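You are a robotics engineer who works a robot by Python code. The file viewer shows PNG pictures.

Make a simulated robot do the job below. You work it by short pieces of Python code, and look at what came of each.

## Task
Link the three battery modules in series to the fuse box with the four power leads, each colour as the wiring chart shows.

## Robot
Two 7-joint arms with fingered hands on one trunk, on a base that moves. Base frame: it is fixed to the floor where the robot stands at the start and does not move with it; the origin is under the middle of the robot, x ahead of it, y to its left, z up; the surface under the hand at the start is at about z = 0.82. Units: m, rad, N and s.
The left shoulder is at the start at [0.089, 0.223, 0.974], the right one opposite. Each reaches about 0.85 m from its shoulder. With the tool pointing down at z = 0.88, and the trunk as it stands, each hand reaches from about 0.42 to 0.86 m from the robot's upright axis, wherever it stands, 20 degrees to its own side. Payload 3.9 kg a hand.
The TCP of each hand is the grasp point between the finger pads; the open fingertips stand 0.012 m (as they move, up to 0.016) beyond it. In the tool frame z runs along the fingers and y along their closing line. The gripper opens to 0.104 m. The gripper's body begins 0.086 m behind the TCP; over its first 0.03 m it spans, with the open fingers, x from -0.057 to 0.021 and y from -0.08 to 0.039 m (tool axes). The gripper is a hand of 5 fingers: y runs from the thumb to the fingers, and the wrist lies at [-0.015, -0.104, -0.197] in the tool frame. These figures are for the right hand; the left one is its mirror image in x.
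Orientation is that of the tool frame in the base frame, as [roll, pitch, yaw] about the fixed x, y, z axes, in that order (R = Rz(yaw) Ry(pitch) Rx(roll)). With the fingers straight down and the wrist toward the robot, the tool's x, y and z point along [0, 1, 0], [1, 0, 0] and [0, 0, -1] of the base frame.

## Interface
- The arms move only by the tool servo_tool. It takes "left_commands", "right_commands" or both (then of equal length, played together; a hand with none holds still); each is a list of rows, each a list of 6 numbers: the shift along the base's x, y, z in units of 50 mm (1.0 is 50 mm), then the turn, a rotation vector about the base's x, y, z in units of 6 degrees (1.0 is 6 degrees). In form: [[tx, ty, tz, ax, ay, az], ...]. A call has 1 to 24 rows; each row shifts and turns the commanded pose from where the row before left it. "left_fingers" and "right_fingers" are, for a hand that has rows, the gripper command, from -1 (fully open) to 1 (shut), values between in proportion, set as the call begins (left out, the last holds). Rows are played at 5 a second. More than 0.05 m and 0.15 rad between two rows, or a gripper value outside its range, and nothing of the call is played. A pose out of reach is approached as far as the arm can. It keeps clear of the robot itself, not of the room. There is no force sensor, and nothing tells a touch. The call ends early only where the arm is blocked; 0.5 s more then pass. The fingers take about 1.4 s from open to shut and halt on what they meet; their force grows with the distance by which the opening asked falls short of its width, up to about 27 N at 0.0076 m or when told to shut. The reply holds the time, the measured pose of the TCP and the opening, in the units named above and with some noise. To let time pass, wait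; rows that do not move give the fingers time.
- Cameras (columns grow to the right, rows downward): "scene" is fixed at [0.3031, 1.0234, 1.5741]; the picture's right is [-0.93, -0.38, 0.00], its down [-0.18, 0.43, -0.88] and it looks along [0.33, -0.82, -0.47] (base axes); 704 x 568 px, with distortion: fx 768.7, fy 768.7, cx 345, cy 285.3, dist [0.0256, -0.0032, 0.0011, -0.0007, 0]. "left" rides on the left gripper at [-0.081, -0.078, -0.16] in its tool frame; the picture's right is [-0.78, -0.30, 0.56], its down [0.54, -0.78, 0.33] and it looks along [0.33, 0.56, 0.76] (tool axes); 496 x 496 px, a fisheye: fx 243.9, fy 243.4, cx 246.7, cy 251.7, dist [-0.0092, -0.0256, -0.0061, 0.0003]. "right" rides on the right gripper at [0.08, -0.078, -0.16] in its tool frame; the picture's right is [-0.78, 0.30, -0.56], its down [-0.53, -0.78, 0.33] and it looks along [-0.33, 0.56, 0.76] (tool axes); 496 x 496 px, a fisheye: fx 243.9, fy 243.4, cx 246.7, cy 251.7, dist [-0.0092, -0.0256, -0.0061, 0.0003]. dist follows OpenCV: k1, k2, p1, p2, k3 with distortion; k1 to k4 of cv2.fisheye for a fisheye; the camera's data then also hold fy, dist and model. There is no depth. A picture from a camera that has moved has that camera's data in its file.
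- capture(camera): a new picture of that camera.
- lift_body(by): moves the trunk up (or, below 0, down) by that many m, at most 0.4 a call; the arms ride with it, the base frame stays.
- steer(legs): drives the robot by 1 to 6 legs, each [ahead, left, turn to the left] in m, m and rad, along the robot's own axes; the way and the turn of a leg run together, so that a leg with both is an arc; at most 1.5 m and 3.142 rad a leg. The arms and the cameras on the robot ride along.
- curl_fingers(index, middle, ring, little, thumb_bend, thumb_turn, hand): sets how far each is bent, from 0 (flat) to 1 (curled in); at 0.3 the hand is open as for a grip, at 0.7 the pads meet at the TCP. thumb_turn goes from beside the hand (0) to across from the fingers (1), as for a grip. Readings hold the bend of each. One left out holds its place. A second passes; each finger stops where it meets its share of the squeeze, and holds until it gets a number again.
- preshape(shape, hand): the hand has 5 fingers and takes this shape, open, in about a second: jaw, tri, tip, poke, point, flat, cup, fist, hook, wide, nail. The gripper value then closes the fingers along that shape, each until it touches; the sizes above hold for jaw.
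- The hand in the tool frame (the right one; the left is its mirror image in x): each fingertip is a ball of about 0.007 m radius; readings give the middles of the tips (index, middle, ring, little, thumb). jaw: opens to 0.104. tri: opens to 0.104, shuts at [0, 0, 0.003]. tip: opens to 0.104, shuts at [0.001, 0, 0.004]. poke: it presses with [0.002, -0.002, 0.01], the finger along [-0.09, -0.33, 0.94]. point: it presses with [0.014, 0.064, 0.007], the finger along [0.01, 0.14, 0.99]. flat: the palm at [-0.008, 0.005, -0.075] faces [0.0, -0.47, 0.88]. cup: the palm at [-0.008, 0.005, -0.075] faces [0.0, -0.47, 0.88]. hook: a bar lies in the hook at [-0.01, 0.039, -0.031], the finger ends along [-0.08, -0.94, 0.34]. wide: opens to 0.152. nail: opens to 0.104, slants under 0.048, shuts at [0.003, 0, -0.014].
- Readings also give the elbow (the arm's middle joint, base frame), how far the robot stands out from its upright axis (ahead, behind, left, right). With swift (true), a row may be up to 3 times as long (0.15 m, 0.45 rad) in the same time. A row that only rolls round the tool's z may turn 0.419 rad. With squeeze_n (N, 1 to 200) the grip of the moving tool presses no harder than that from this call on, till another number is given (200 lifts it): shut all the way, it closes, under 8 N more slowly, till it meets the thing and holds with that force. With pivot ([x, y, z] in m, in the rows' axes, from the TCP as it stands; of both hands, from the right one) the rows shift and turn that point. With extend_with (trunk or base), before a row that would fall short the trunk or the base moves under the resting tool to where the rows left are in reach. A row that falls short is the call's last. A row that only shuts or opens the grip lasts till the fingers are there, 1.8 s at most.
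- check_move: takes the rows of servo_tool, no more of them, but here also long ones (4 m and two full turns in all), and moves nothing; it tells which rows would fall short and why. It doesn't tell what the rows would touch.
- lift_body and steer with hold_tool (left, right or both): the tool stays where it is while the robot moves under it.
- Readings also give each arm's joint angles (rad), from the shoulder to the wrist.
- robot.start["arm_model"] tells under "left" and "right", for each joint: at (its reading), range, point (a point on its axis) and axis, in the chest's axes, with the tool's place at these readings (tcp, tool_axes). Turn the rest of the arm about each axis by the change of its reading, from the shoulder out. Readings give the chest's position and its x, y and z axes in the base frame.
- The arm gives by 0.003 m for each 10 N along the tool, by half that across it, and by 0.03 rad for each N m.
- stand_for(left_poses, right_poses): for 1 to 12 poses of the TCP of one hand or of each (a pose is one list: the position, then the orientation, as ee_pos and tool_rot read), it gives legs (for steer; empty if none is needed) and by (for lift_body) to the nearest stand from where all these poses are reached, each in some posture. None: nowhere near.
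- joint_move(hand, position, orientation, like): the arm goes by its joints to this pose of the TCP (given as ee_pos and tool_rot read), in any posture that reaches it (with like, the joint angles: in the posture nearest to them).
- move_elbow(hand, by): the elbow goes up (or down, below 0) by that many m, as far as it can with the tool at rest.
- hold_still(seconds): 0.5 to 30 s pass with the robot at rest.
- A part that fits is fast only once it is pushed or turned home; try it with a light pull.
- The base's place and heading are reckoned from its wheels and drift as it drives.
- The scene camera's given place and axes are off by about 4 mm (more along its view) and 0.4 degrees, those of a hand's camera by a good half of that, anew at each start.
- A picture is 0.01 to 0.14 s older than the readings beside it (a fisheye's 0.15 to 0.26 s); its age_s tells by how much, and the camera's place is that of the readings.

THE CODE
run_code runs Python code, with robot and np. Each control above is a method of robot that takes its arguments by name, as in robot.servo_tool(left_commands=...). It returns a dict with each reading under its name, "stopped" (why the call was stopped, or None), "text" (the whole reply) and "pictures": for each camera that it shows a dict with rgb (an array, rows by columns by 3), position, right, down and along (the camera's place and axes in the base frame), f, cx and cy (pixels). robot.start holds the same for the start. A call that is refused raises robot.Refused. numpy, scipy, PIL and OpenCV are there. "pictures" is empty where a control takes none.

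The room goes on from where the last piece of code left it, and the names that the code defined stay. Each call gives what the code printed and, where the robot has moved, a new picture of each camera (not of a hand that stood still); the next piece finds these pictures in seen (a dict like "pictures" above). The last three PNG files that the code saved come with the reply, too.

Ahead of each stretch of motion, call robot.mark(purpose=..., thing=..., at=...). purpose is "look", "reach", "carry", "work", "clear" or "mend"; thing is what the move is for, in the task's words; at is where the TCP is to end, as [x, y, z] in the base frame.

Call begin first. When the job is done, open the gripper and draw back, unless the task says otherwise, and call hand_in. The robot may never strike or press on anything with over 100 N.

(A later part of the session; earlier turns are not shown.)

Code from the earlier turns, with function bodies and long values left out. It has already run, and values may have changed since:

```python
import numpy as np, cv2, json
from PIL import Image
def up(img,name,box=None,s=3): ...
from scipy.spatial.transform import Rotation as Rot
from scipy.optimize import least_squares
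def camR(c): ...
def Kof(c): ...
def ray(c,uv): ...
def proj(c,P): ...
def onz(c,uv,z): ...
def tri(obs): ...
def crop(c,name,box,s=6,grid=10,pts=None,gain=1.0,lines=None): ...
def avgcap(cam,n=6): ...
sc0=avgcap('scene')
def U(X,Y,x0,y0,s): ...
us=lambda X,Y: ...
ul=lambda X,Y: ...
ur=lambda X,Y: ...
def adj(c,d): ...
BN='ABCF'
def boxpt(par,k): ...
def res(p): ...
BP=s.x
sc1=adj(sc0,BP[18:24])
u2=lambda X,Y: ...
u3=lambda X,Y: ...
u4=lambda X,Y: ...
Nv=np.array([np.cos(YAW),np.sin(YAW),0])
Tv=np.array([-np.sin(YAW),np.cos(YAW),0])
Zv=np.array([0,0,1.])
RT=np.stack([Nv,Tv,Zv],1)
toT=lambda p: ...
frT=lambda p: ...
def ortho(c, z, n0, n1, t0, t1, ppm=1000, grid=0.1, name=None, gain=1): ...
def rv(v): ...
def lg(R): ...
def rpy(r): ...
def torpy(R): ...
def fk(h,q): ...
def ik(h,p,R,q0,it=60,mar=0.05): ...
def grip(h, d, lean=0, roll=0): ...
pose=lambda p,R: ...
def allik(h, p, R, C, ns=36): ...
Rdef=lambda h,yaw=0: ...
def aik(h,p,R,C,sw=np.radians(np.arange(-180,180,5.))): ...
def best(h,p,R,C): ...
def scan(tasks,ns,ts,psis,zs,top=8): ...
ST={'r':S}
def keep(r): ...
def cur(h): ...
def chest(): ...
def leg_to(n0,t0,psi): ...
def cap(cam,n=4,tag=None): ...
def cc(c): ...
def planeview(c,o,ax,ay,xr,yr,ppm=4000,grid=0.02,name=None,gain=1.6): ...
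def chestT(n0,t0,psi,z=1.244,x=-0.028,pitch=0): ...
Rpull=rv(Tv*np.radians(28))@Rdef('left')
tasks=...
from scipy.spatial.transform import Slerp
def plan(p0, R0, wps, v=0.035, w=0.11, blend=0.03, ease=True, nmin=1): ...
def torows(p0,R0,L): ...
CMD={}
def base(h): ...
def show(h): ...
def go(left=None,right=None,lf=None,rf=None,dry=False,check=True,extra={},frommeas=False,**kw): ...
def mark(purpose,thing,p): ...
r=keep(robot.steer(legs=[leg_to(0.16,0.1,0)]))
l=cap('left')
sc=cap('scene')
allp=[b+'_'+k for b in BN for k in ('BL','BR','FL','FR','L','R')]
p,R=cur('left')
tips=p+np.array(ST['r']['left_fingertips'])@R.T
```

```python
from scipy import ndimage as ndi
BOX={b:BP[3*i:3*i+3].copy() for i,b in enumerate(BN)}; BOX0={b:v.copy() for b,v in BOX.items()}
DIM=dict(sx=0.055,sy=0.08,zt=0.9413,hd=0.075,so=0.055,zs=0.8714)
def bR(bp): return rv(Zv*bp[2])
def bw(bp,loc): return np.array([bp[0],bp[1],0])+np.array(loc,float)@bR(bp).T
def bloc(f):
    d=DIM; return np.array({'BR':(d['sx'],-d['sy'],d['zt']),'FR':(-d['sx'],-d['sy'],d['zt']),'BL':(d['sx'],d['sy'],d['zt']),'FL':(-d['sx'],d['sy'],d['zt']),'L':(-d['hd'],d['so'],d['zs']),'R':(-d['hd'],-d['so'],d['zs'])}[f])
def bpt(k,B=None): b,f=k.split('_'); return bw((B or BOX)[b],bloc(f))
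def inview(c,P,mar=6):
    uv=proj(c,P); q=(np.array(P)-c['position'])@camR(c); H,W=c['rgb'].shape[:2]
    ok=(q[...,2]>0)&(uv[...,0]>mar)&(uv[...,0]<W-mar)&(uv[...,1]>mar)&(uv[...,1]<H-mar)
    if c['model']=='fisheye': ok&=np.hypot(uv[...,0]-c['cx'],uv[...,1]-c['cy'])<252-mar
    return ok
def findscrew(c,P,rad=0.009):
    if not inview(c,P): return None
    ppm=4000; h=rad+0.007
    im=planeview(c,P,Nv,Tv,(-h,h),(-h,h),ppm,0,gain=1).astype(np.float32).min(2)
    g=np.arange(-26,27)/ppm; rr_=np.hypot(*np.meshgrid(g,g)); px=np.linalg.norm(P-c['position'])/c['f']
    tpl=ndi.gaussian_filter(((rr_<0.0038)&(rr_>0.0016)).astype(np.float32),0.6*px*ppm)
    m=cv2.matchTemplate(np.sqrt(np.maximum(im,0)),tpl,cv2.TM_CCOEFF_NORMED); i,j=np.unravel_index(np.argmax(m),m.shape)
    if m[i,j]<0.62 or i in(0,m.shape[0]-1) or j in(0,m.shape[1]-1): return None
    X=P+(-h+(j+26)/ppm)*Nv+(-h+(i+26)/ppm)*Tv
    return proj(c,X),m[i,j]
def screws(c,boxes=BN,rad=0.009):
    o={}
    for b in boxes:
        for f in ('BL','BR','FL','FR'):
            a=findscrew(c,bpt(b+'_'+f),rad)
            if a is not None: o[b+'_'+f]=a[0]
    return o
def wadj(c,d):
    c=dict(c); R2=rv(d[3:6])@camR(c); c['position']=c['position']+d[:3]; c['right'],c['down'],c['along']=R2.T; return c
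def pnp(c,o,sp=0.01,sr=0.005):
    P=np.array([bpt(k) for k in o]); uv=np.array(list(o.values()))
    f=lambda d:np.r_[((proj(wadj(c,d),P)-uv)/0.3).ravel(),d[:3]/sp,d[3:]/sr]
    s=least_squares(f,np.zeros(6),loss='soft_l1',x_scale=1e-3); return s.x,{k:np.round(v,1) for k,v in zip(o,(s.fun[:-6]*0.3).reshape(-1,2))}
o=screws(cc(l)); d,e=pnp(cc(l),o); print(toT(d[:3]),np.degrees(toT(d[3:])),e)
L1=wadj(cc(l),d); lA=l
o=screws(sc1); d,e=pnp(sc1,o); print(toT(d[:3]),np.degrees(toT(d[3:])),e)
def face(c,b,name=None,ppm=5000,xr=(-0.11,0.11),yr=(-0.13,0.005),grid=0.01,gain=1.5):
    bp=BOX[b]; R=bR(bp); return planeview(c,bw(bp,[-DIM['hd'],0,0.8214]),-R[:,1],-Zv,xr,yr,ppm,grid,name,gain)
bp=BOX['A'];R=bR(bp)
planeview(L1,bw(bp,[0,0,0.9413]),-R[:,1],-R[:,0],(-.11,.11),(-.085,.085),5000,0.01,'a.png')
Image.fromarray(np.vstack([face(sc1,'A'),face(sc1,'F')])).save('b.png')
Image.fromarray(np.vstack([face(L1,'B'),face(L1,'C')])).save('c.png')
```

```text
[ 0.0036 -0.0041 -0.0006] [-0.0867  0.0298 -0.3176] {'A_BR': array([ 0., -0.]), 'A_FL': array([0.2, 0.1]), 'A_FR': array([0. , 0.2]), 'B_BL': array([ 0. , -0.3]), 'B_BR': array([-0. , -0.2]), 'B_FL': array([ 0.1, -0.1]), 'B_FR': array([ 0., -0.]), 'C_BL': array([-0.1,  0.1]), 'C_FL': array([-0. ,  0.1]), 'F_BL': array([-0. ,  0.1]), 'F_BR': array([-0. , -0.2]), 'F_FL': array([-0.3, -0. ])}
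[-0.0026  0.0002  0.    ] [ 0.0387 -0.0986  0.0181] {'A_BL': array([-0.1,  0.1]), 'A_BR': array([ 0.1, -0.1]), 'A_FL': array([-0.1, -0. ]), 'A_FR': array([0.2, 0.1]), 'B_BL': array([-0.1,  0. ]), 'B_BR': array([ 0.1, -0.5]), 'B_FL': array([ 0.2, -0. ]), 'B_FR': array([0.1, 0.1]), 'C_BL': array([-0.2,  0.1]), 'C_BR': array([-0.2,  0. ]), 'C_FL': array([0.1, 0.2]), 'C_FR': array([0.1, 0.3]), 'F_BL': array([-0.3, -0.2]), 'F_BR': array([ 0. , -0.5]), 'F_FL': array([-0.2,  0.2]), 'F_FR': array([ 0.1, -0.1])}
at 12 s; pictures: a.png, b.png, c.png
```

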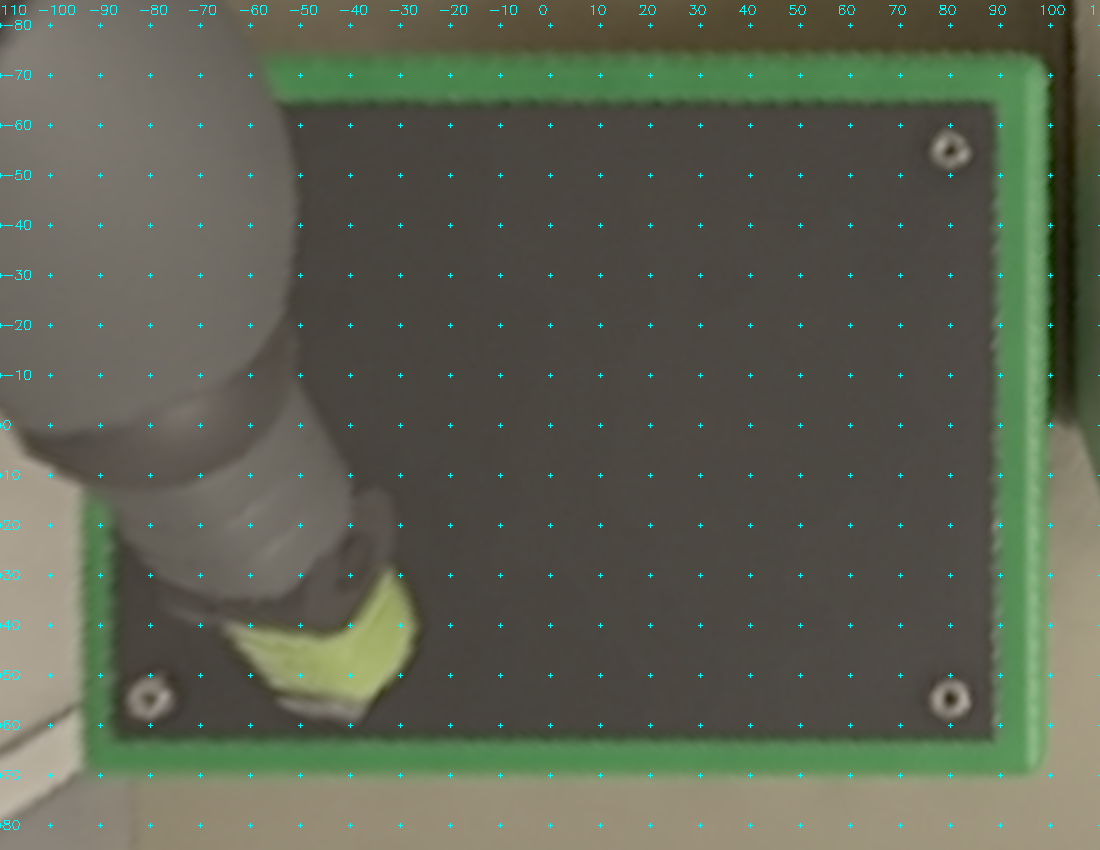

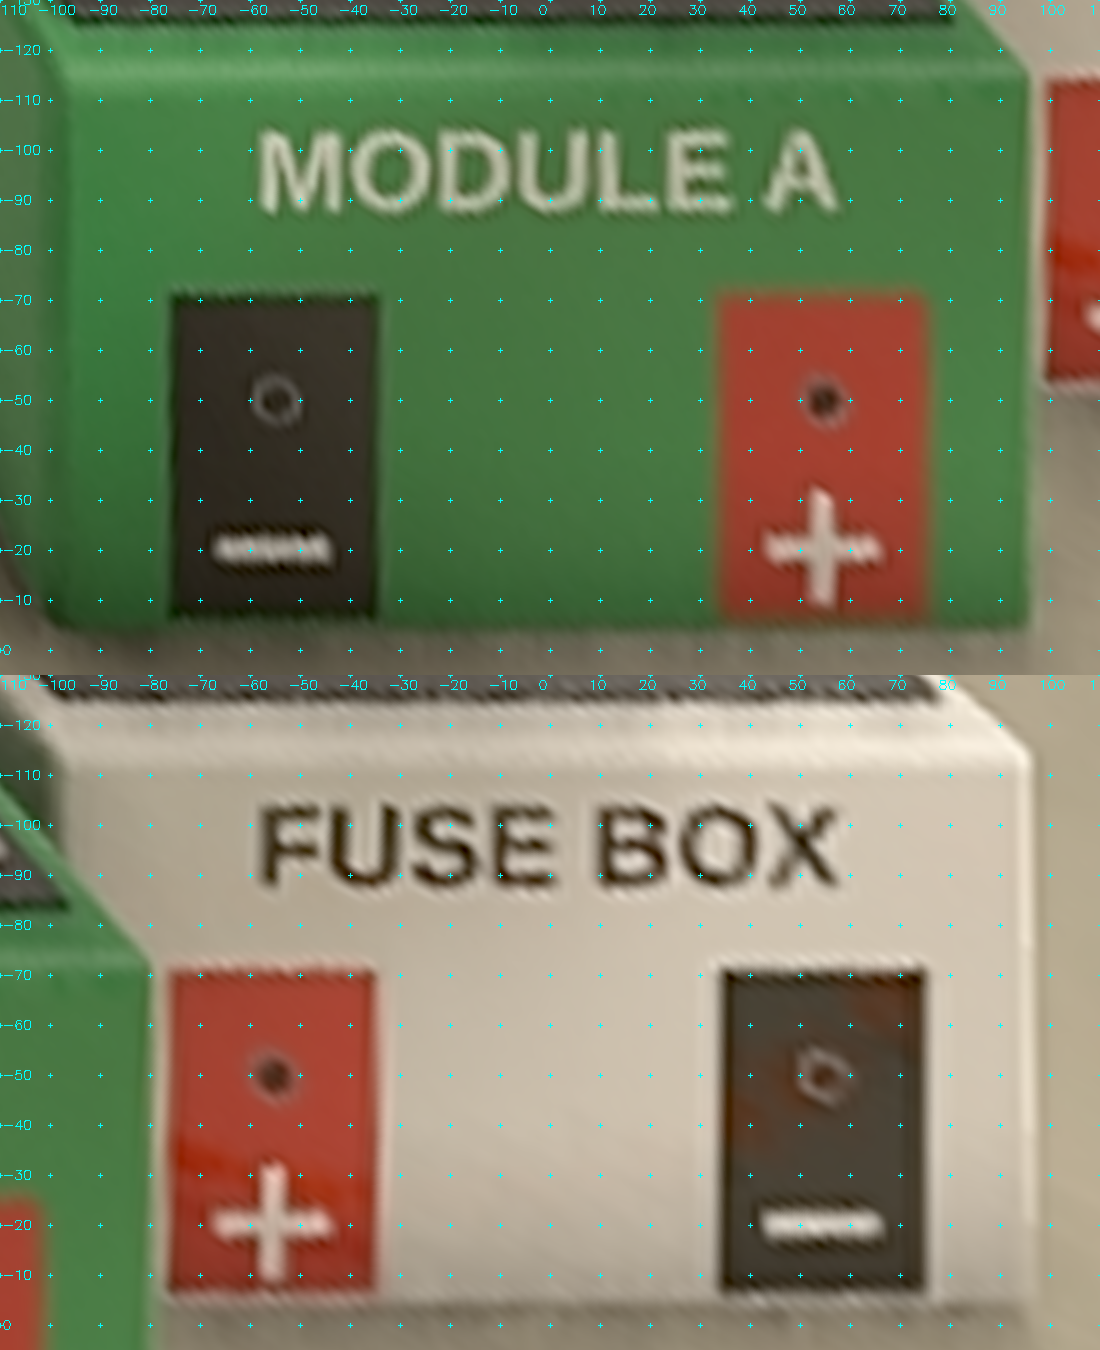

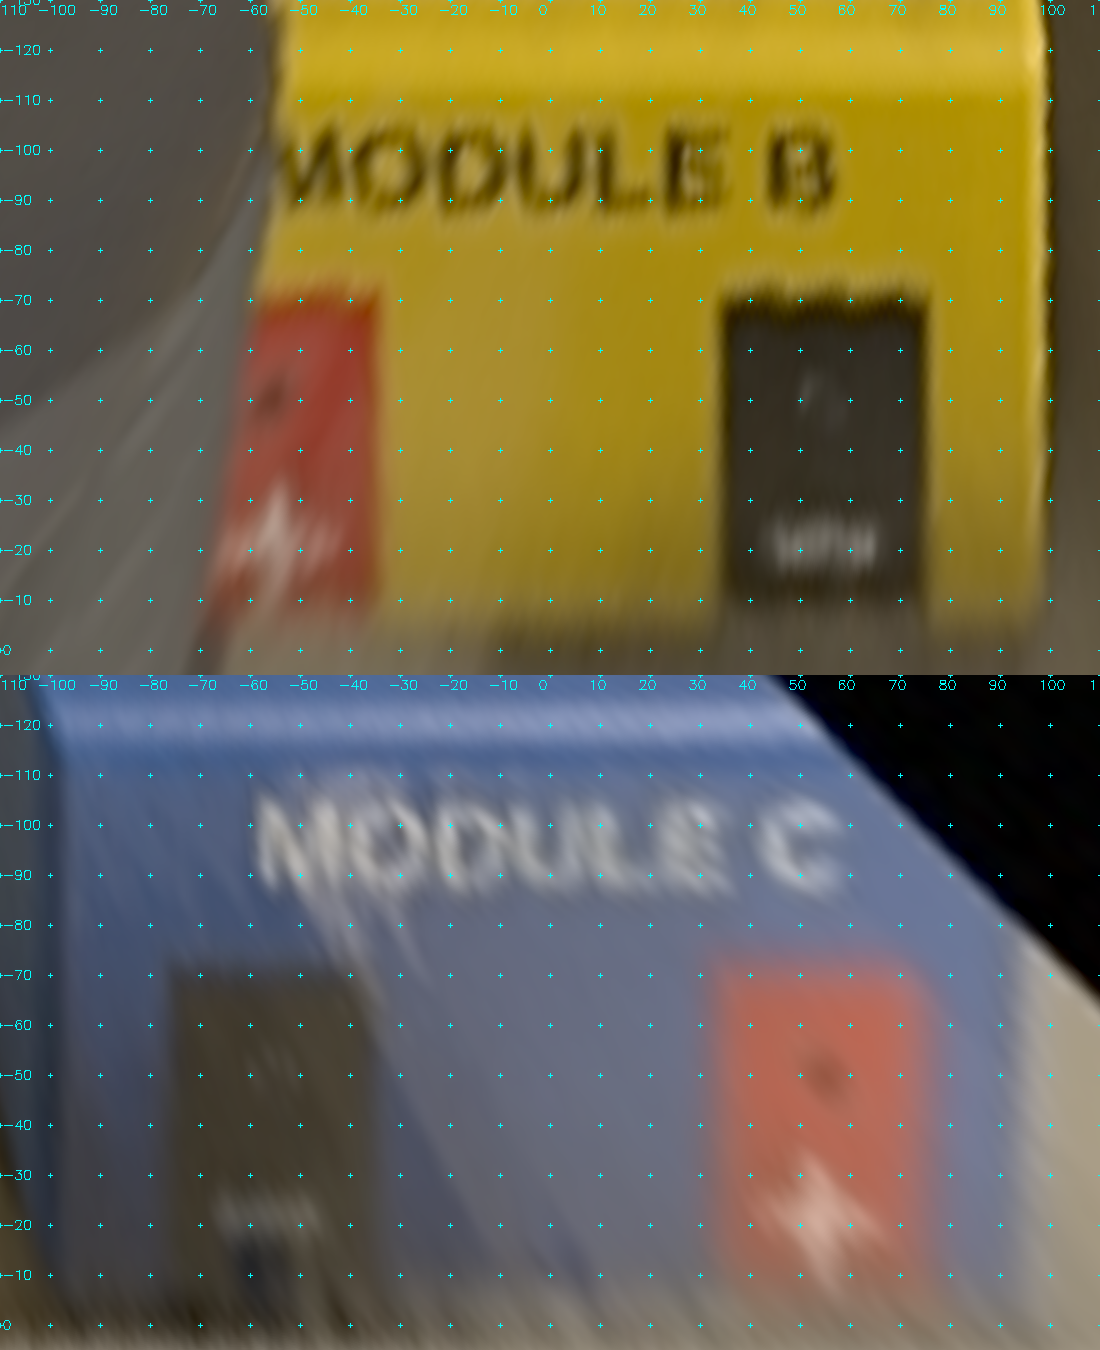

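```python
mark('reach','module A',frT([0.670,0.589,0.93]))
go(left=[(frT([0.675,0.589,0.955]),Rpull),(frT([0.670,0.589,0.93]),Rpull)],v=0.025,frommeas=True)
mark('work','module A',frT([0.654,0.589,0.93]))
r=go(left=[(frT([0.654,0.589,0.93]),Rpull)],v=0.005,ease=False)
print(r['left_bend'],r['left_fingertips'])
l=cap('left'); sc=cap('scene')
o0=screws(sc1); o=screws(cc(sc),rad=0.014); print({k:np.round(o[k]-o0[k],1) for k in o if k in o0})
crop(sc,'b.png',(20,220,380,540),4,0,gain=1.3)
```

```text
t=13.8 left T=[0.6698 0.5873 0.9311] w=0.1038 q=[1.288, 0.956, -1.356, 0.951, 1.45, -1.299, -0.012] elb=[0.3677 0.5783 1.1898] err_mm=[-0.2 -1.7  1.1] err_deg=[ 0.   -0.06  0.04]
t=15.1 left T=[0.6595 0.587  0.931 ] w=0.1042 q=[1.269, 1.021, -1.349, 1.063, 1.443, -1.285, 0.035] elb=[0.3527 0.5917 1.1948] err_mm=[ 5.5 -2.   1. ] err_deg=[ 0.11 -0.75 -0.02]
[0.27, 0.28, 0.29, 0.3, 0.29, 0.97] [[-0.006, 0.0625, 0.0009], [0.0107, 0.063, 0.0034], [0.0279, 0.0618, 0.0004], [0.0437, 0.0577, -0.0192], [0.0003, -0.059, 0.0022]]
{'A_BL': array([-0.,  0.]), 'A_BR': array([-0.,  0.]), 'A_FL': array([-0.,  0.]), 'A_FR': array([0.1, 0.1]), 'B_BL': array([-0.,  0.]), 'B_BR': array([-0.1, -0.1]), 'B_FL': array([-0.1, -0.1]), 'C_BR': array([-0. ,  0.2]), 'F_BL': array([-0.,  0.]), 'F_BR': array([ 3.3, -2.1]), 'F_FL': array([-0.,  0.])}
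at 15 s; pictures: scene, left, b.png
```

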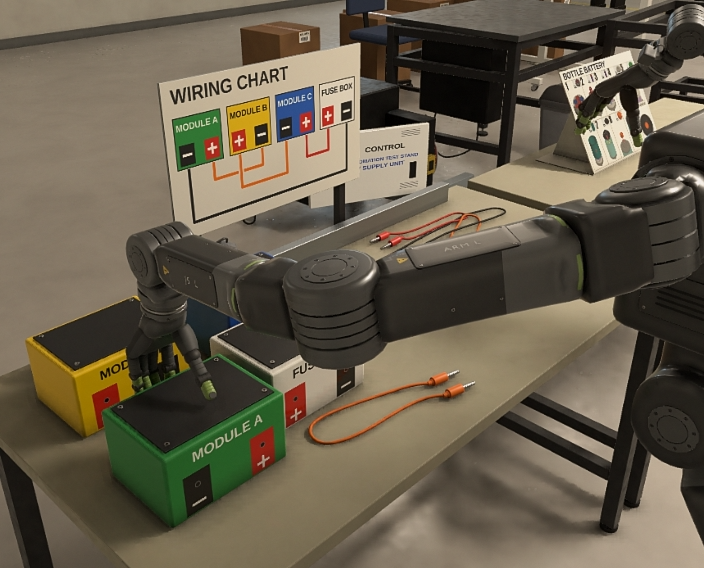

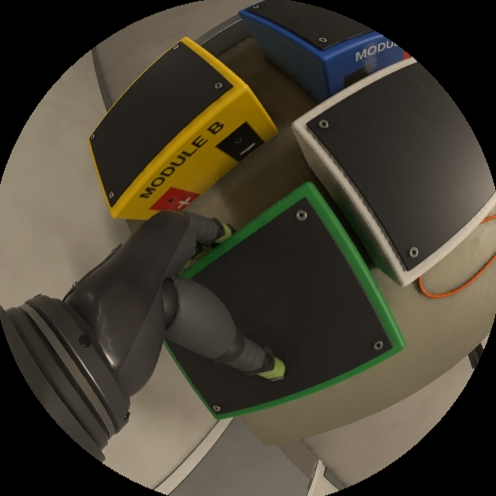

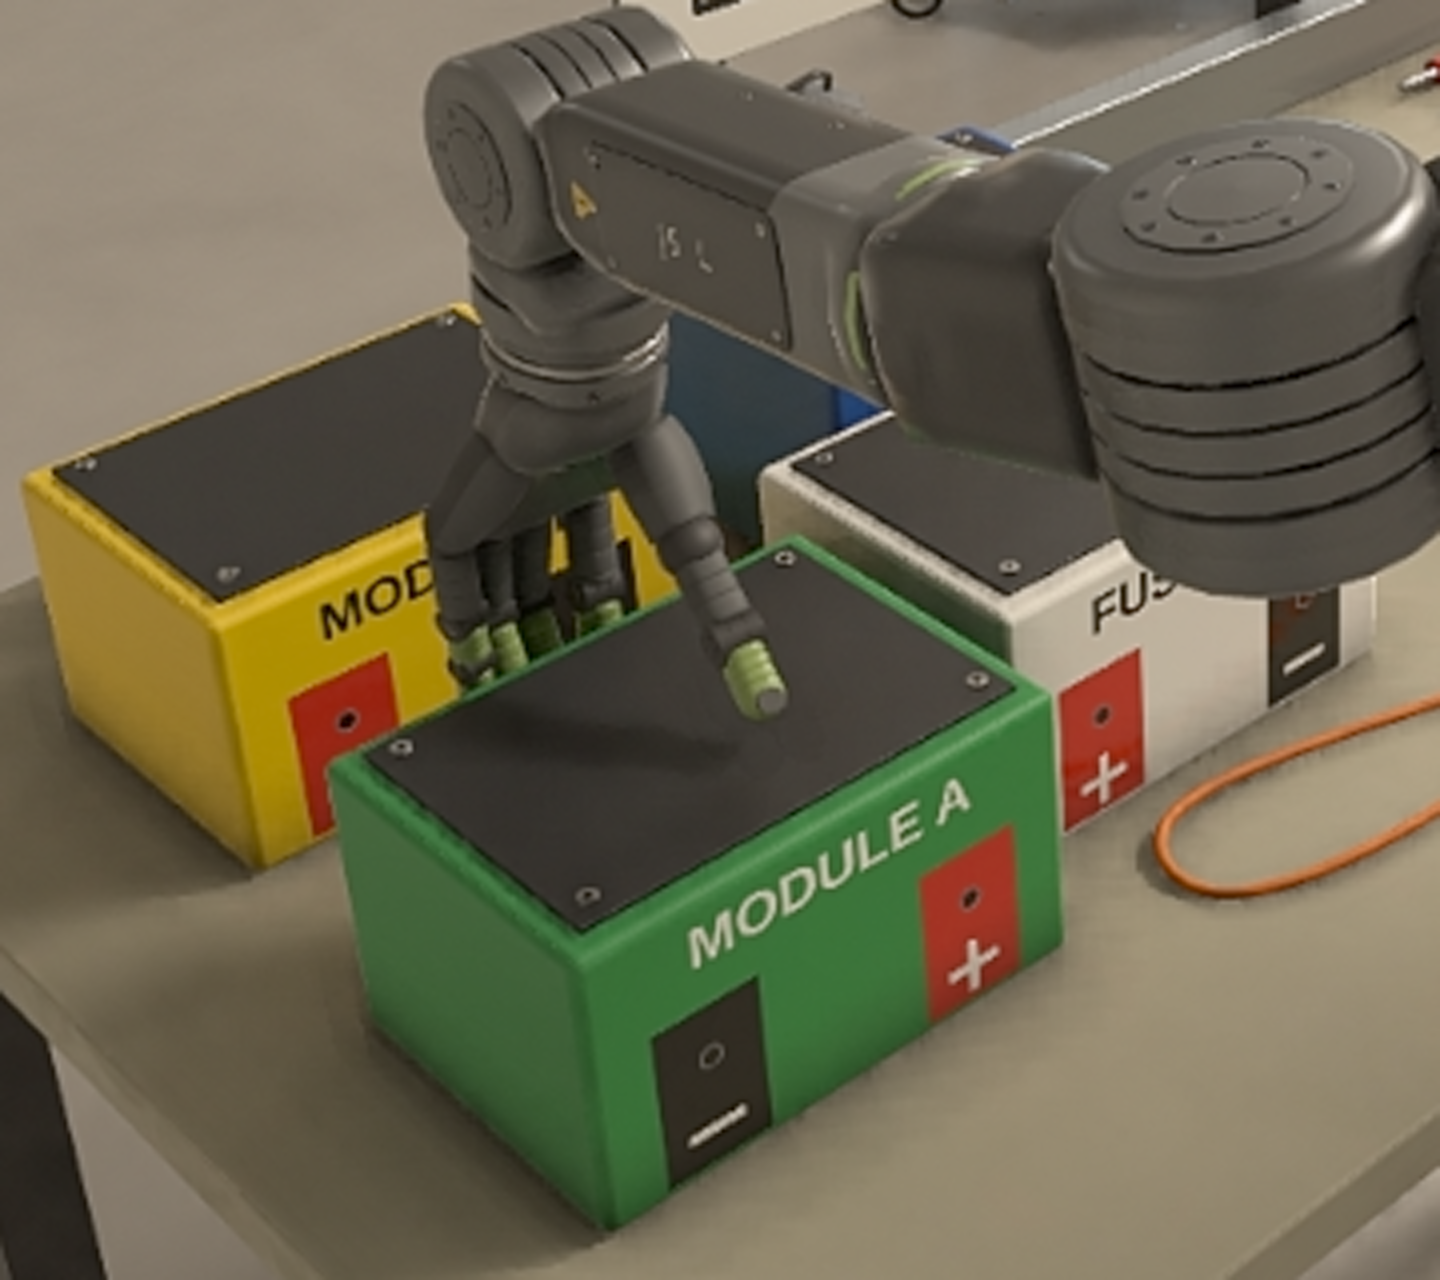

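```python
def rel(h,dT,rot=(0,0,0),n=1,**extra):
    d=frT(dT); w=frT(rot)
    r=keep(robot.servo_tool(**{h+'_commands':[[float(a) for a in np.r_[d/0.05,w/6]/n]]*n},**extra))
    if h in CMD: CMD[h]=(CMD[h][0]+d,rv(np.radians(w))@CMD[h][1])
    show(h); return r
mark('work','module A',frT([0.647,0.589,0.93]))
r=rel('left',(-0.007,0,0),n=2)
print(r['left_bend'],r['left_fingertips'],r['chest position'],r['robot x, y, heading'])
sc=cap('scene')
o=screws(cc(sc),'AB',rad=0.014); print({k:np.round(o[k]-o0[k],1) for k in o if k in o0})
```

```text
t=16.1 left T=[0.6579 0.586  0.9321] w=0.0993 q=[1.262, 1.047, -1.346, 1.107, 1.442, -1.272, 0.051] elb=[0.3483 0.5943 1.1972] err_mm=[10.9 -3.   2.1] err_deg=[ 0.17 -1.5  -0.14]
[0.27, 0.27, 0.28, 0.3, 0.29, 0.97] [[-0.0055, 0.0632, 0.0014], [0.0114, 0.0637, 0.0025], [0.0274, 0.0619, -0.001], [0.0437, 0.0577, -0.0192], [0.0006, -0.0601, 0.0027]] [0.1659, 0.0397, 1.2445] [0.1881, 0.0305, -0.395]
{'A_BL': array([-0.,  0.]), 'A_BR': array([-0.,  0.]), 'A_FL': array([-0.,  0.]), 'A_FR': array([ 0.3, -0. ]), 'B_BL': array([-0.,  0.]), 'B_BR': array([-0.1, -0.1]), 'B_FL': array([-0.1, -0.1])}
at 16 s; pictures: scene, left
```

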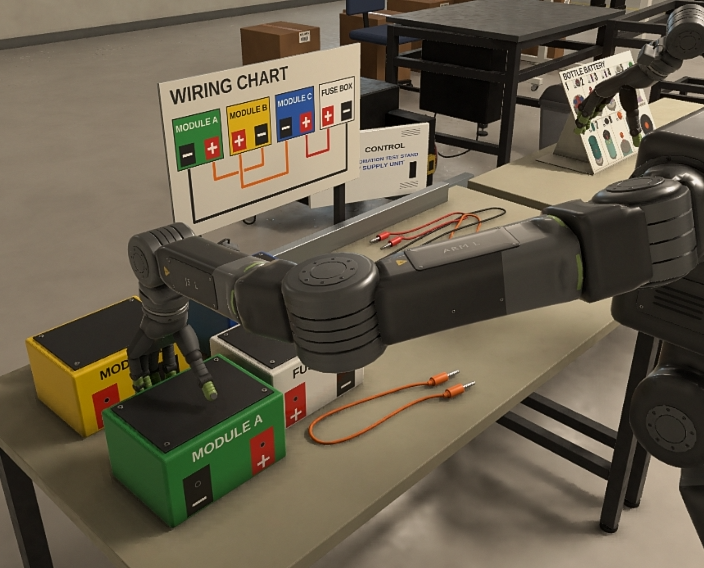

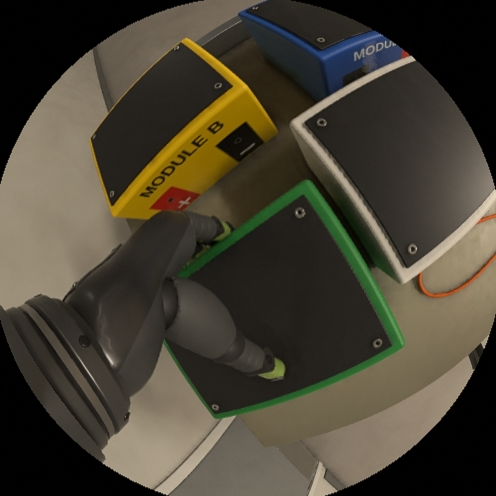

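```python
mark('work','module A',frT([0.648,0.589,0.942]))
r=rel('left',(0.001,0,0.012),n=3)
print(r['left_bend'],r['left_fingertips'])
sc=cap('scene',6)
o=screws(cc(sc),'AB',rad=0.014); print({k:np.round(o[k]-o0[k],1) for k in o if k in o0})
a=sc['rgb'][330:540,90:300].mean(2); b=sc0['rgb'][330:540,90:300].mean(2); a=a*b[120:,:].mean()/a[120:,:].mean()
up(np.clip(128+4*(a-b),0,255).astype(np.uint8),'a.png',None,5)
```

```text
t=17.2 left T=[0.6566 0.5865 0.9387] w=0.0967 q=[1.311, 1.052, -1.4, 1.11, 1.473, -1.285, 0.051] elb=[0.349 0.597 1.203] err_mm=[ 8.6 -2.5 -3.3] err_deg=[-0.17 -0.64 -0.36]
[0.3, 0.29, 0.31, 0.3, 0.33, 0.97] [[-0.0073, 0.0589, 0.002], [0.0103, 0.0599, 0.004], [0.0272, 0.0592, 0.0], [0.0437, 0.0577, -0.0192], [0.0001, -0.0595, 0.002]]
{'A_BL': array([ 2.4, -1.3]), 'A_BR': array([ 3.5, -1. ]), 'A_FL': array([2.3, 1.6]), 'A_FR': array([3.6, 1.8]), 'B_BL': array([0., 0.]), 'B_BR': array([-0.1, -0.1]), 'B_FL': array([-0.2, -0.1])}
at 19 s; pictures: scene, left, a.png
```

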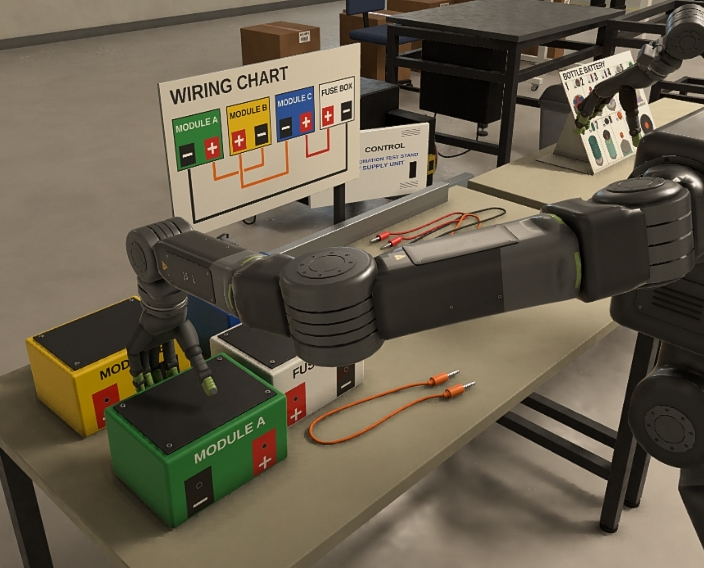

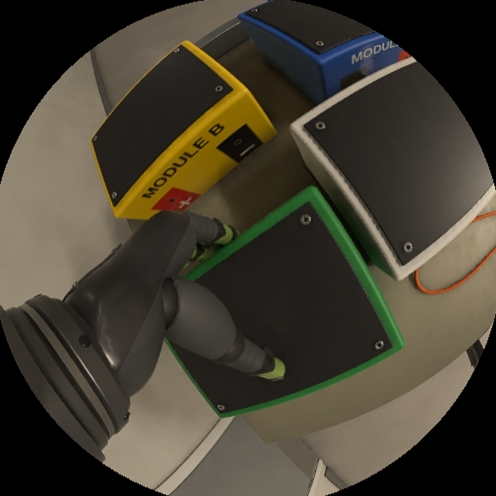

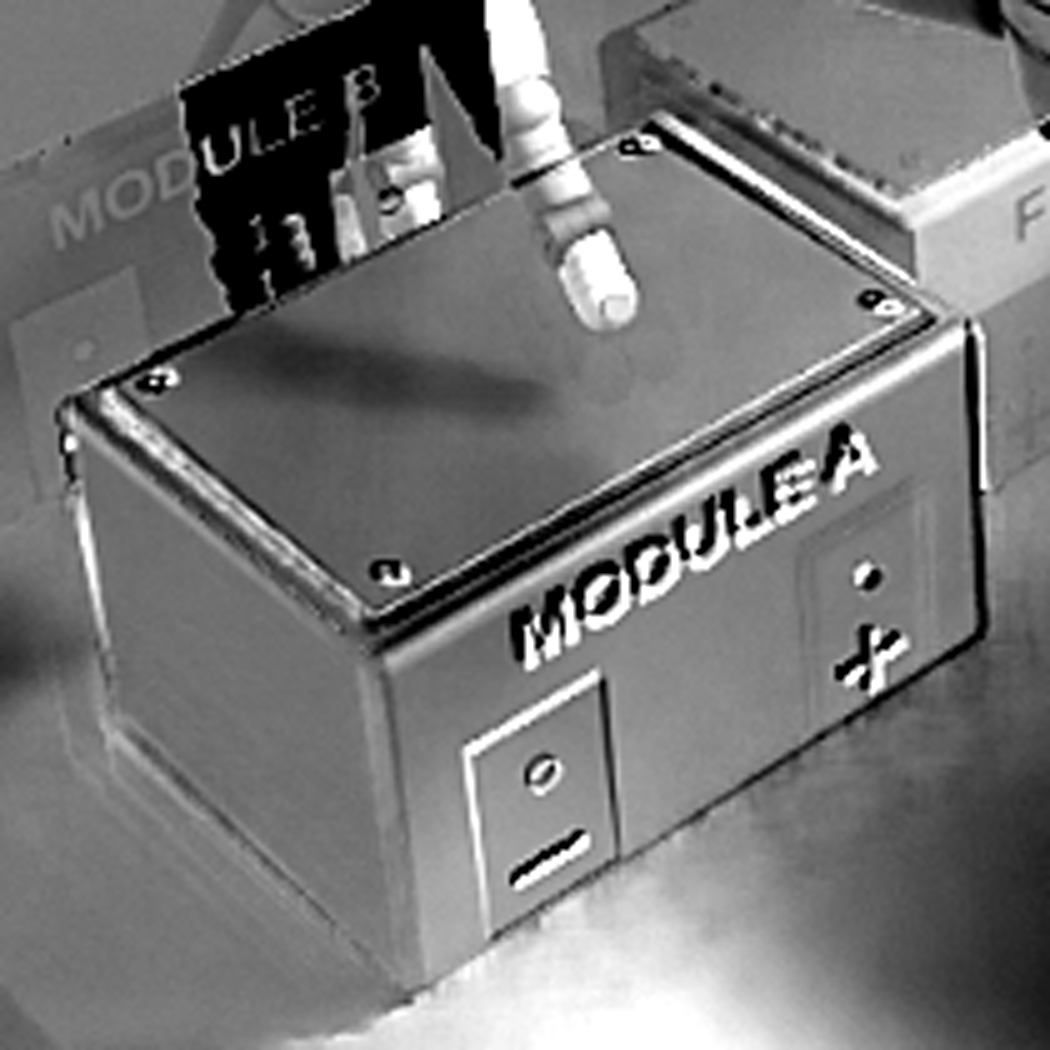

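```python
mark('work','module A',frT([0.63,0.589,0.939]))
r=rel('left',(-0.008,0,-0.002),n=2)
e=toT(cur('left')[0]-CMD['left'][0])
if e[0]<0.0125:
    r=rel('left',(-0.012,0,0),n=3)
sc=cap('scene',4); l=cap('left',4)
crop(sc,'b.png',(20,220,380,560),4,0,gain=1.3,pts=proj(cc(sc),[bpt('A_'+k) for k in ('BL','BR','FL','FR','L','R')]))
```

```text
t=20.1 left T=[0.6491 0.5854 0.9365] w=0.0975 q=[1.3, 1.08, -1.396, 1.155, 1.473, -1.274, 0.065] elb=[0.336  0.6003 1.2006] err_mm=[ 9.1 -3.6 -3.5] err_deg=[-0.29 -0.92 -0.53]
t=21.4 left T=[0.6386 0.5854 0.937 ] w=0.1023 q=[1.288, 1.121, -1.393, 1.222, 1.47, -1.269, 0.091] elb=[0.3284 0.6064 1.202 ] err_mm=[10.6 -3.6 -3. ] err_deg=[-0.29 -1.15 -0.53]
at 22 s; pictures: scene, left, b.png
```

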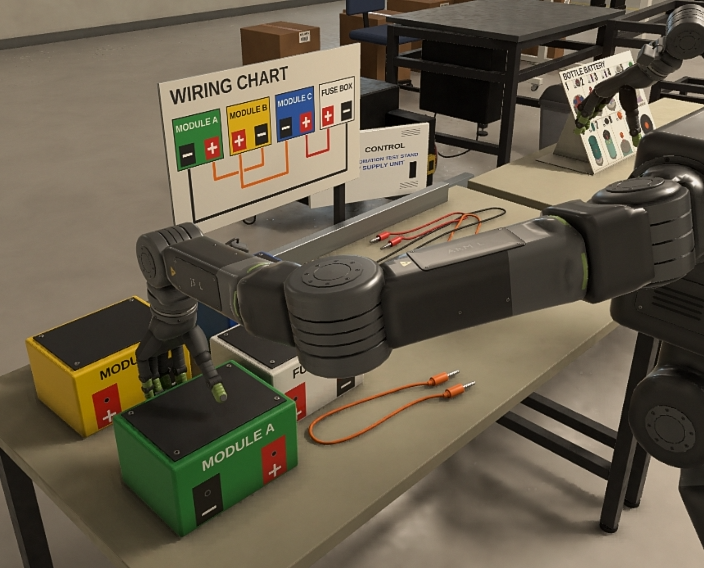

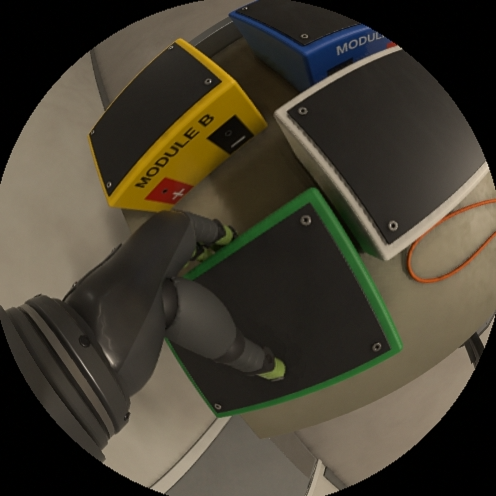

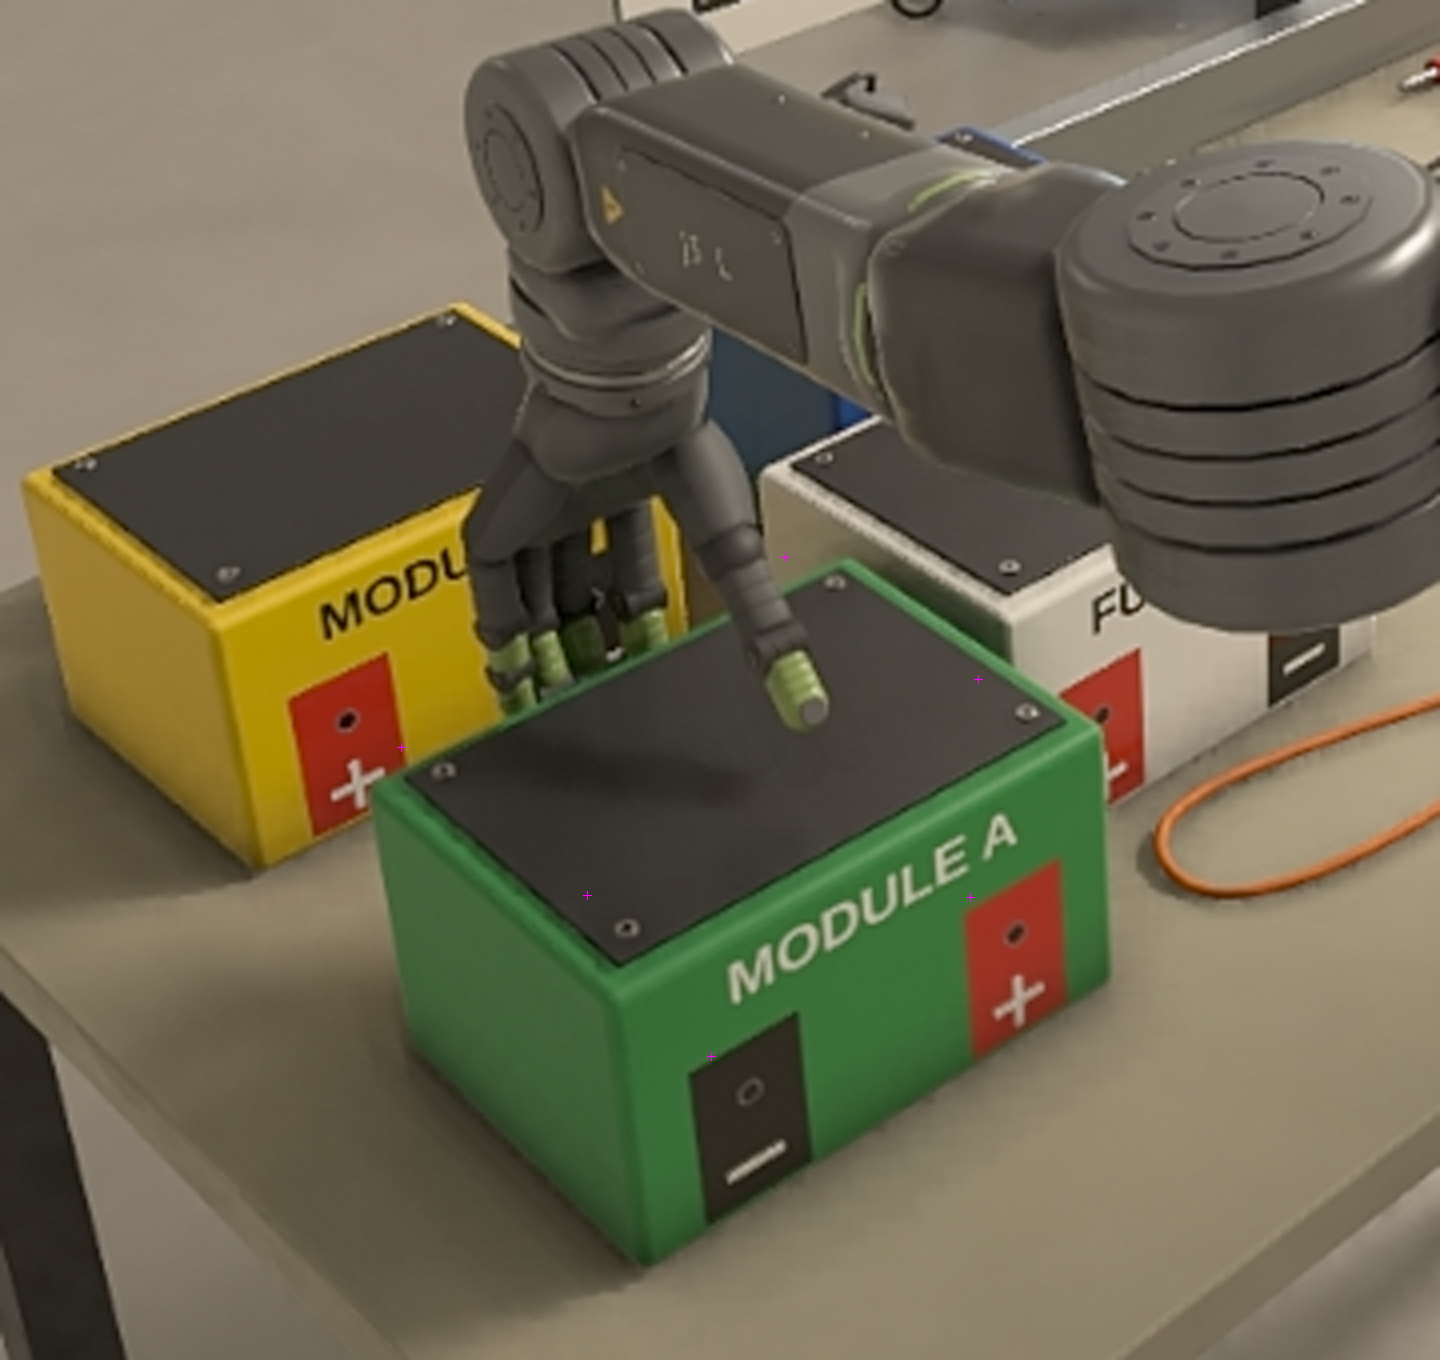

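```python
def boxT(b): 
    v=BOX[b]; d=toT(np.r_[v[:2]-BOX0[b][:2],0]); return f"{b}: centre {toT(np.r_[v[:2],0])[:2]} moved {np.round(d[:2]*1000,1)} mm turned {np.degrees(v[2]-BOX0[b][2]):.2f}"
def setbox(b,dn,dt,da=0): BOX[b]=BOX0[b]+np.r_[frT([dn,dt,0])[:2],np.radians(da)]
def fitbox(b,views,rad=0.009,tilt=False):
    obs=[(c,screws(c,b,rad)) for c in views]
    def f(x):
        r=[]; ctr=np.array([x[0],x[1],0.8214]); Rt=rv(Tv*x[3]) if tilt else np.eye(3)
        for c,o in obs:
            for k,uv in o.items():
                P=ctr+Rt@(bpt(k,{b:x})-ctr)+Zv*(abs(x[3])*0.07 if tilt else 0); r+=list((proj(c,P)-uv)/0.3)
        return np.r_[r,x[3]*0.01]
    s=least_squares(f,np.r_[BOX[b],-0.01 if tilt else 0],loss='soft_l1',x_scale=1e-3); BOX[b]=s.x[:3].copy()
    print(boxT(b),'tilt',np.degrees(s.x[3]).round(2),[len(o) for c,o in obs],'rms',np.sqrt(np.mean(s.fun**2))*0.3)
DR={'left':np.r_[frT([0.0036,-0.0041,-0.0006]),0,0,0],'right':np.r_[frT([0.0036,-0.0041,-0.0006]),0,0,0]}
def locate(c,boxes=BN,rad=0.009,verbose=True):
    c0=cc(c); o=screws(wadj(c0,DR[c['cam']]) if c['cam']!='scene' else c0,boxes,rad); d,e=pnp(c0,o)
    if verbose: print(c['cam'],len(o),'screws; shift',np.round(toT(d[:3])*1000,1),'turn',np.round(np.degrees(toT(d[3:])),2),'max res',max(np.abs(v).max() for v in e.values()))
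    c1=wadj(c0,d); c1['d']=d; return c1
L1=locate(l,'BCF'); setbox('A',-0.02,-0.002); fitbox('A',[cc(sc),L1],tilt=True)
dn=toT(np.r_[BOX['A'][:2]-BOX0['A'][:2],0])[0]
rem=-0.042-dn; print(rem)
mark('work','module A',cur('left')[0]+Nv*rem)
r=rel('left',(rem,0,0),n=5)
mark('clear','module A',cur('left')[0]+Nv*0.006)
r=keep(robot.servo_tool(left_commands=[[float(a) for a in np.r_[frT(d)/0.05,0,0,0]] for d in [(0.005,0,-0.005),(0.006,0,-0.003),(0.008,0,0)]])); CMD['left']=(CMD['left'][0]+frT([0.019,0,-0.008]),CMD['left'][1]); show('left')
sc=cap('scene',4); l=cap('left',4)
L1=locate(l,'BCF'); setbox('A',-0.041,-0.002); fitbox('A',[cc(sc),L1],tilt=True)
```

```text
left 8 screws; shift [ 2.2 -2.3  0.2] turn [ 0.02 -0.32 -0.25] max res 0.4
A: centre [0.6125 0.5928] moved [-23.7  -1.3] mm turned -1.64 tilt -0.01 [4, 3] rms 0.13298450510682608
-0.018344837458197892
t=23.0 left T=[0.62   0.5852 0.9385] w=0.1023 q=[1.271, 1.178, -1.389, 1.304, 1.47, -1.262, 0.117] elb=[0.3091 0.6209 1.2048] err_mm=[10.4 -3.8 -1.5] err_deg=[-0.35 -0.98 -0.53]
t=24.1 left T=[0.6314 0.5854 0.9309] w=0.0968 q=[1.267, 1.115, -1.386, 1.208, 1.468, -1.264, 0.086] elb=[0.3266 0.6091 1.2   ] err_mm=[ 2.8 -3.6 -1.1] err_deg=[-0.17 -0.75 -0.36]
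left 7 screws; shift [ 4.  -3.6 -0.8] turn [-0.13 -0.32 -0.42] max res 0.2
A: centre [0.5947 0.5939] moved [-41.5  -0.2] mm turned -1.94 tilt 0.04 [4, 3] rms 0.19441775862463054
at 25 s; pictures: scene, left
```

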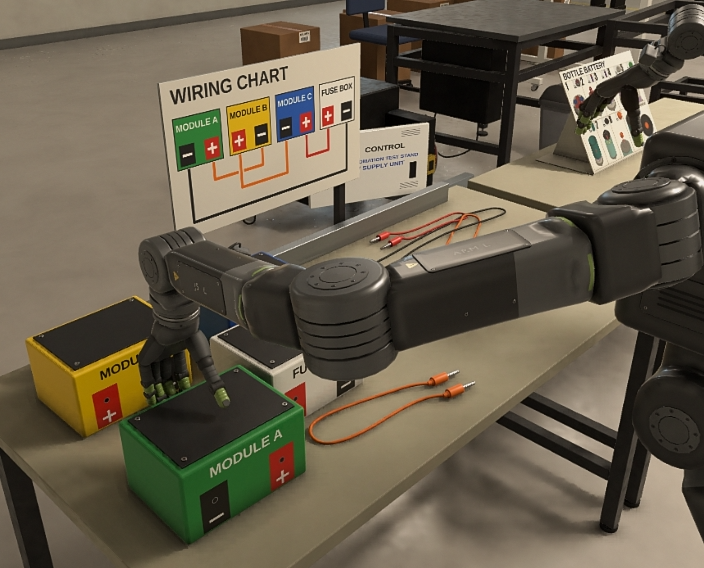

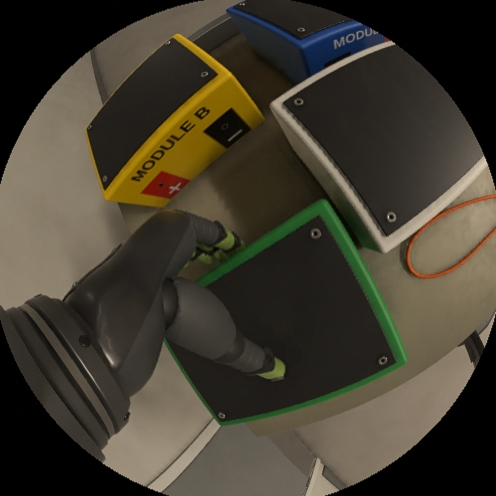

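```python
d1=frT([-0.0123,-0.0576,0]); d1/=np.linalg.norm(d1)
Rg=grip('left',d1,10)
ph=frT([0.516,0.198,0.885])
mark('clear','module A',frT([0.63,0.57,1.01]))
go(left=[(frT([0.634,0.585,0.985]),Rpull),(frT([0.61,0.53,1.02]),rv(Tv*np.radians(22))@Rdef('left'))])
mark('reach','orange lead',ph)
r=keep(robot.preshape(shape='tri',hand='left')); print(r['left_fingertips'],r['left_bend'])
r=go(left=[(frT([0.53,0.23,0.99]),Rg),(ph,Rg)],lf=0.42,blend=0.05)
print(r['left_fingertips'],r['left_bend'])
l=cap('left'); sc=cap('scene')
p,R=cur('left'); tips=p+np.array(ST['r']['left_fingertips'])@R.T
crop(l,'a.png',(150,200,350,400),7,10,pts=proj(cc(l),tips),gain=1.2)
```

```text
t=26.4 left T=[0.6063 0.5321 1.021 ] w=0.1029 q=[1.372, 1.244, -1.306, 1.585, 1.421, -1.407, 0.342] elb=[0.296  0.6253 1.2241] err_mm=[-3.7  2.1  1. ] err_deg=[0.11 0.72 0.27]
[[-0.0094, 0.0565, 0.0031], [0.0091, 0.0588, 0.0043], [0.0248, -0.0065, -0.05], [0.0358, -0.01, -0.0563], [0.0, -0.0583, 0.0015]] [0.31, 0.3, 0.92, 0.93, 0.3, 0.97]
t=31.4 left T=[0.5158 0.1973 0.8844] w=0.0288 q=[0.96, 0.876, -1.536, 2.255, 0.393, -1.136, 1.405] elb=[0.3559 0.5598 1.115 ] err_mm=[-0.2 -0.7 -0.6] err_deg=[ 0.23 -0.14 -0.27]
[[-0.009, 0.0216, 0.0046], [0.0083, 0.0219, 0.004], [0.0248, -0.0073, -0.0549], [0.0374, -0.0081, -0.0619], [0.0, -0.0228, 0.0029]] [0.58, 0.58, 0.95, 0.96, 0.59, 1.0]
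at 31 s; pictures: scene, left, a.png
```

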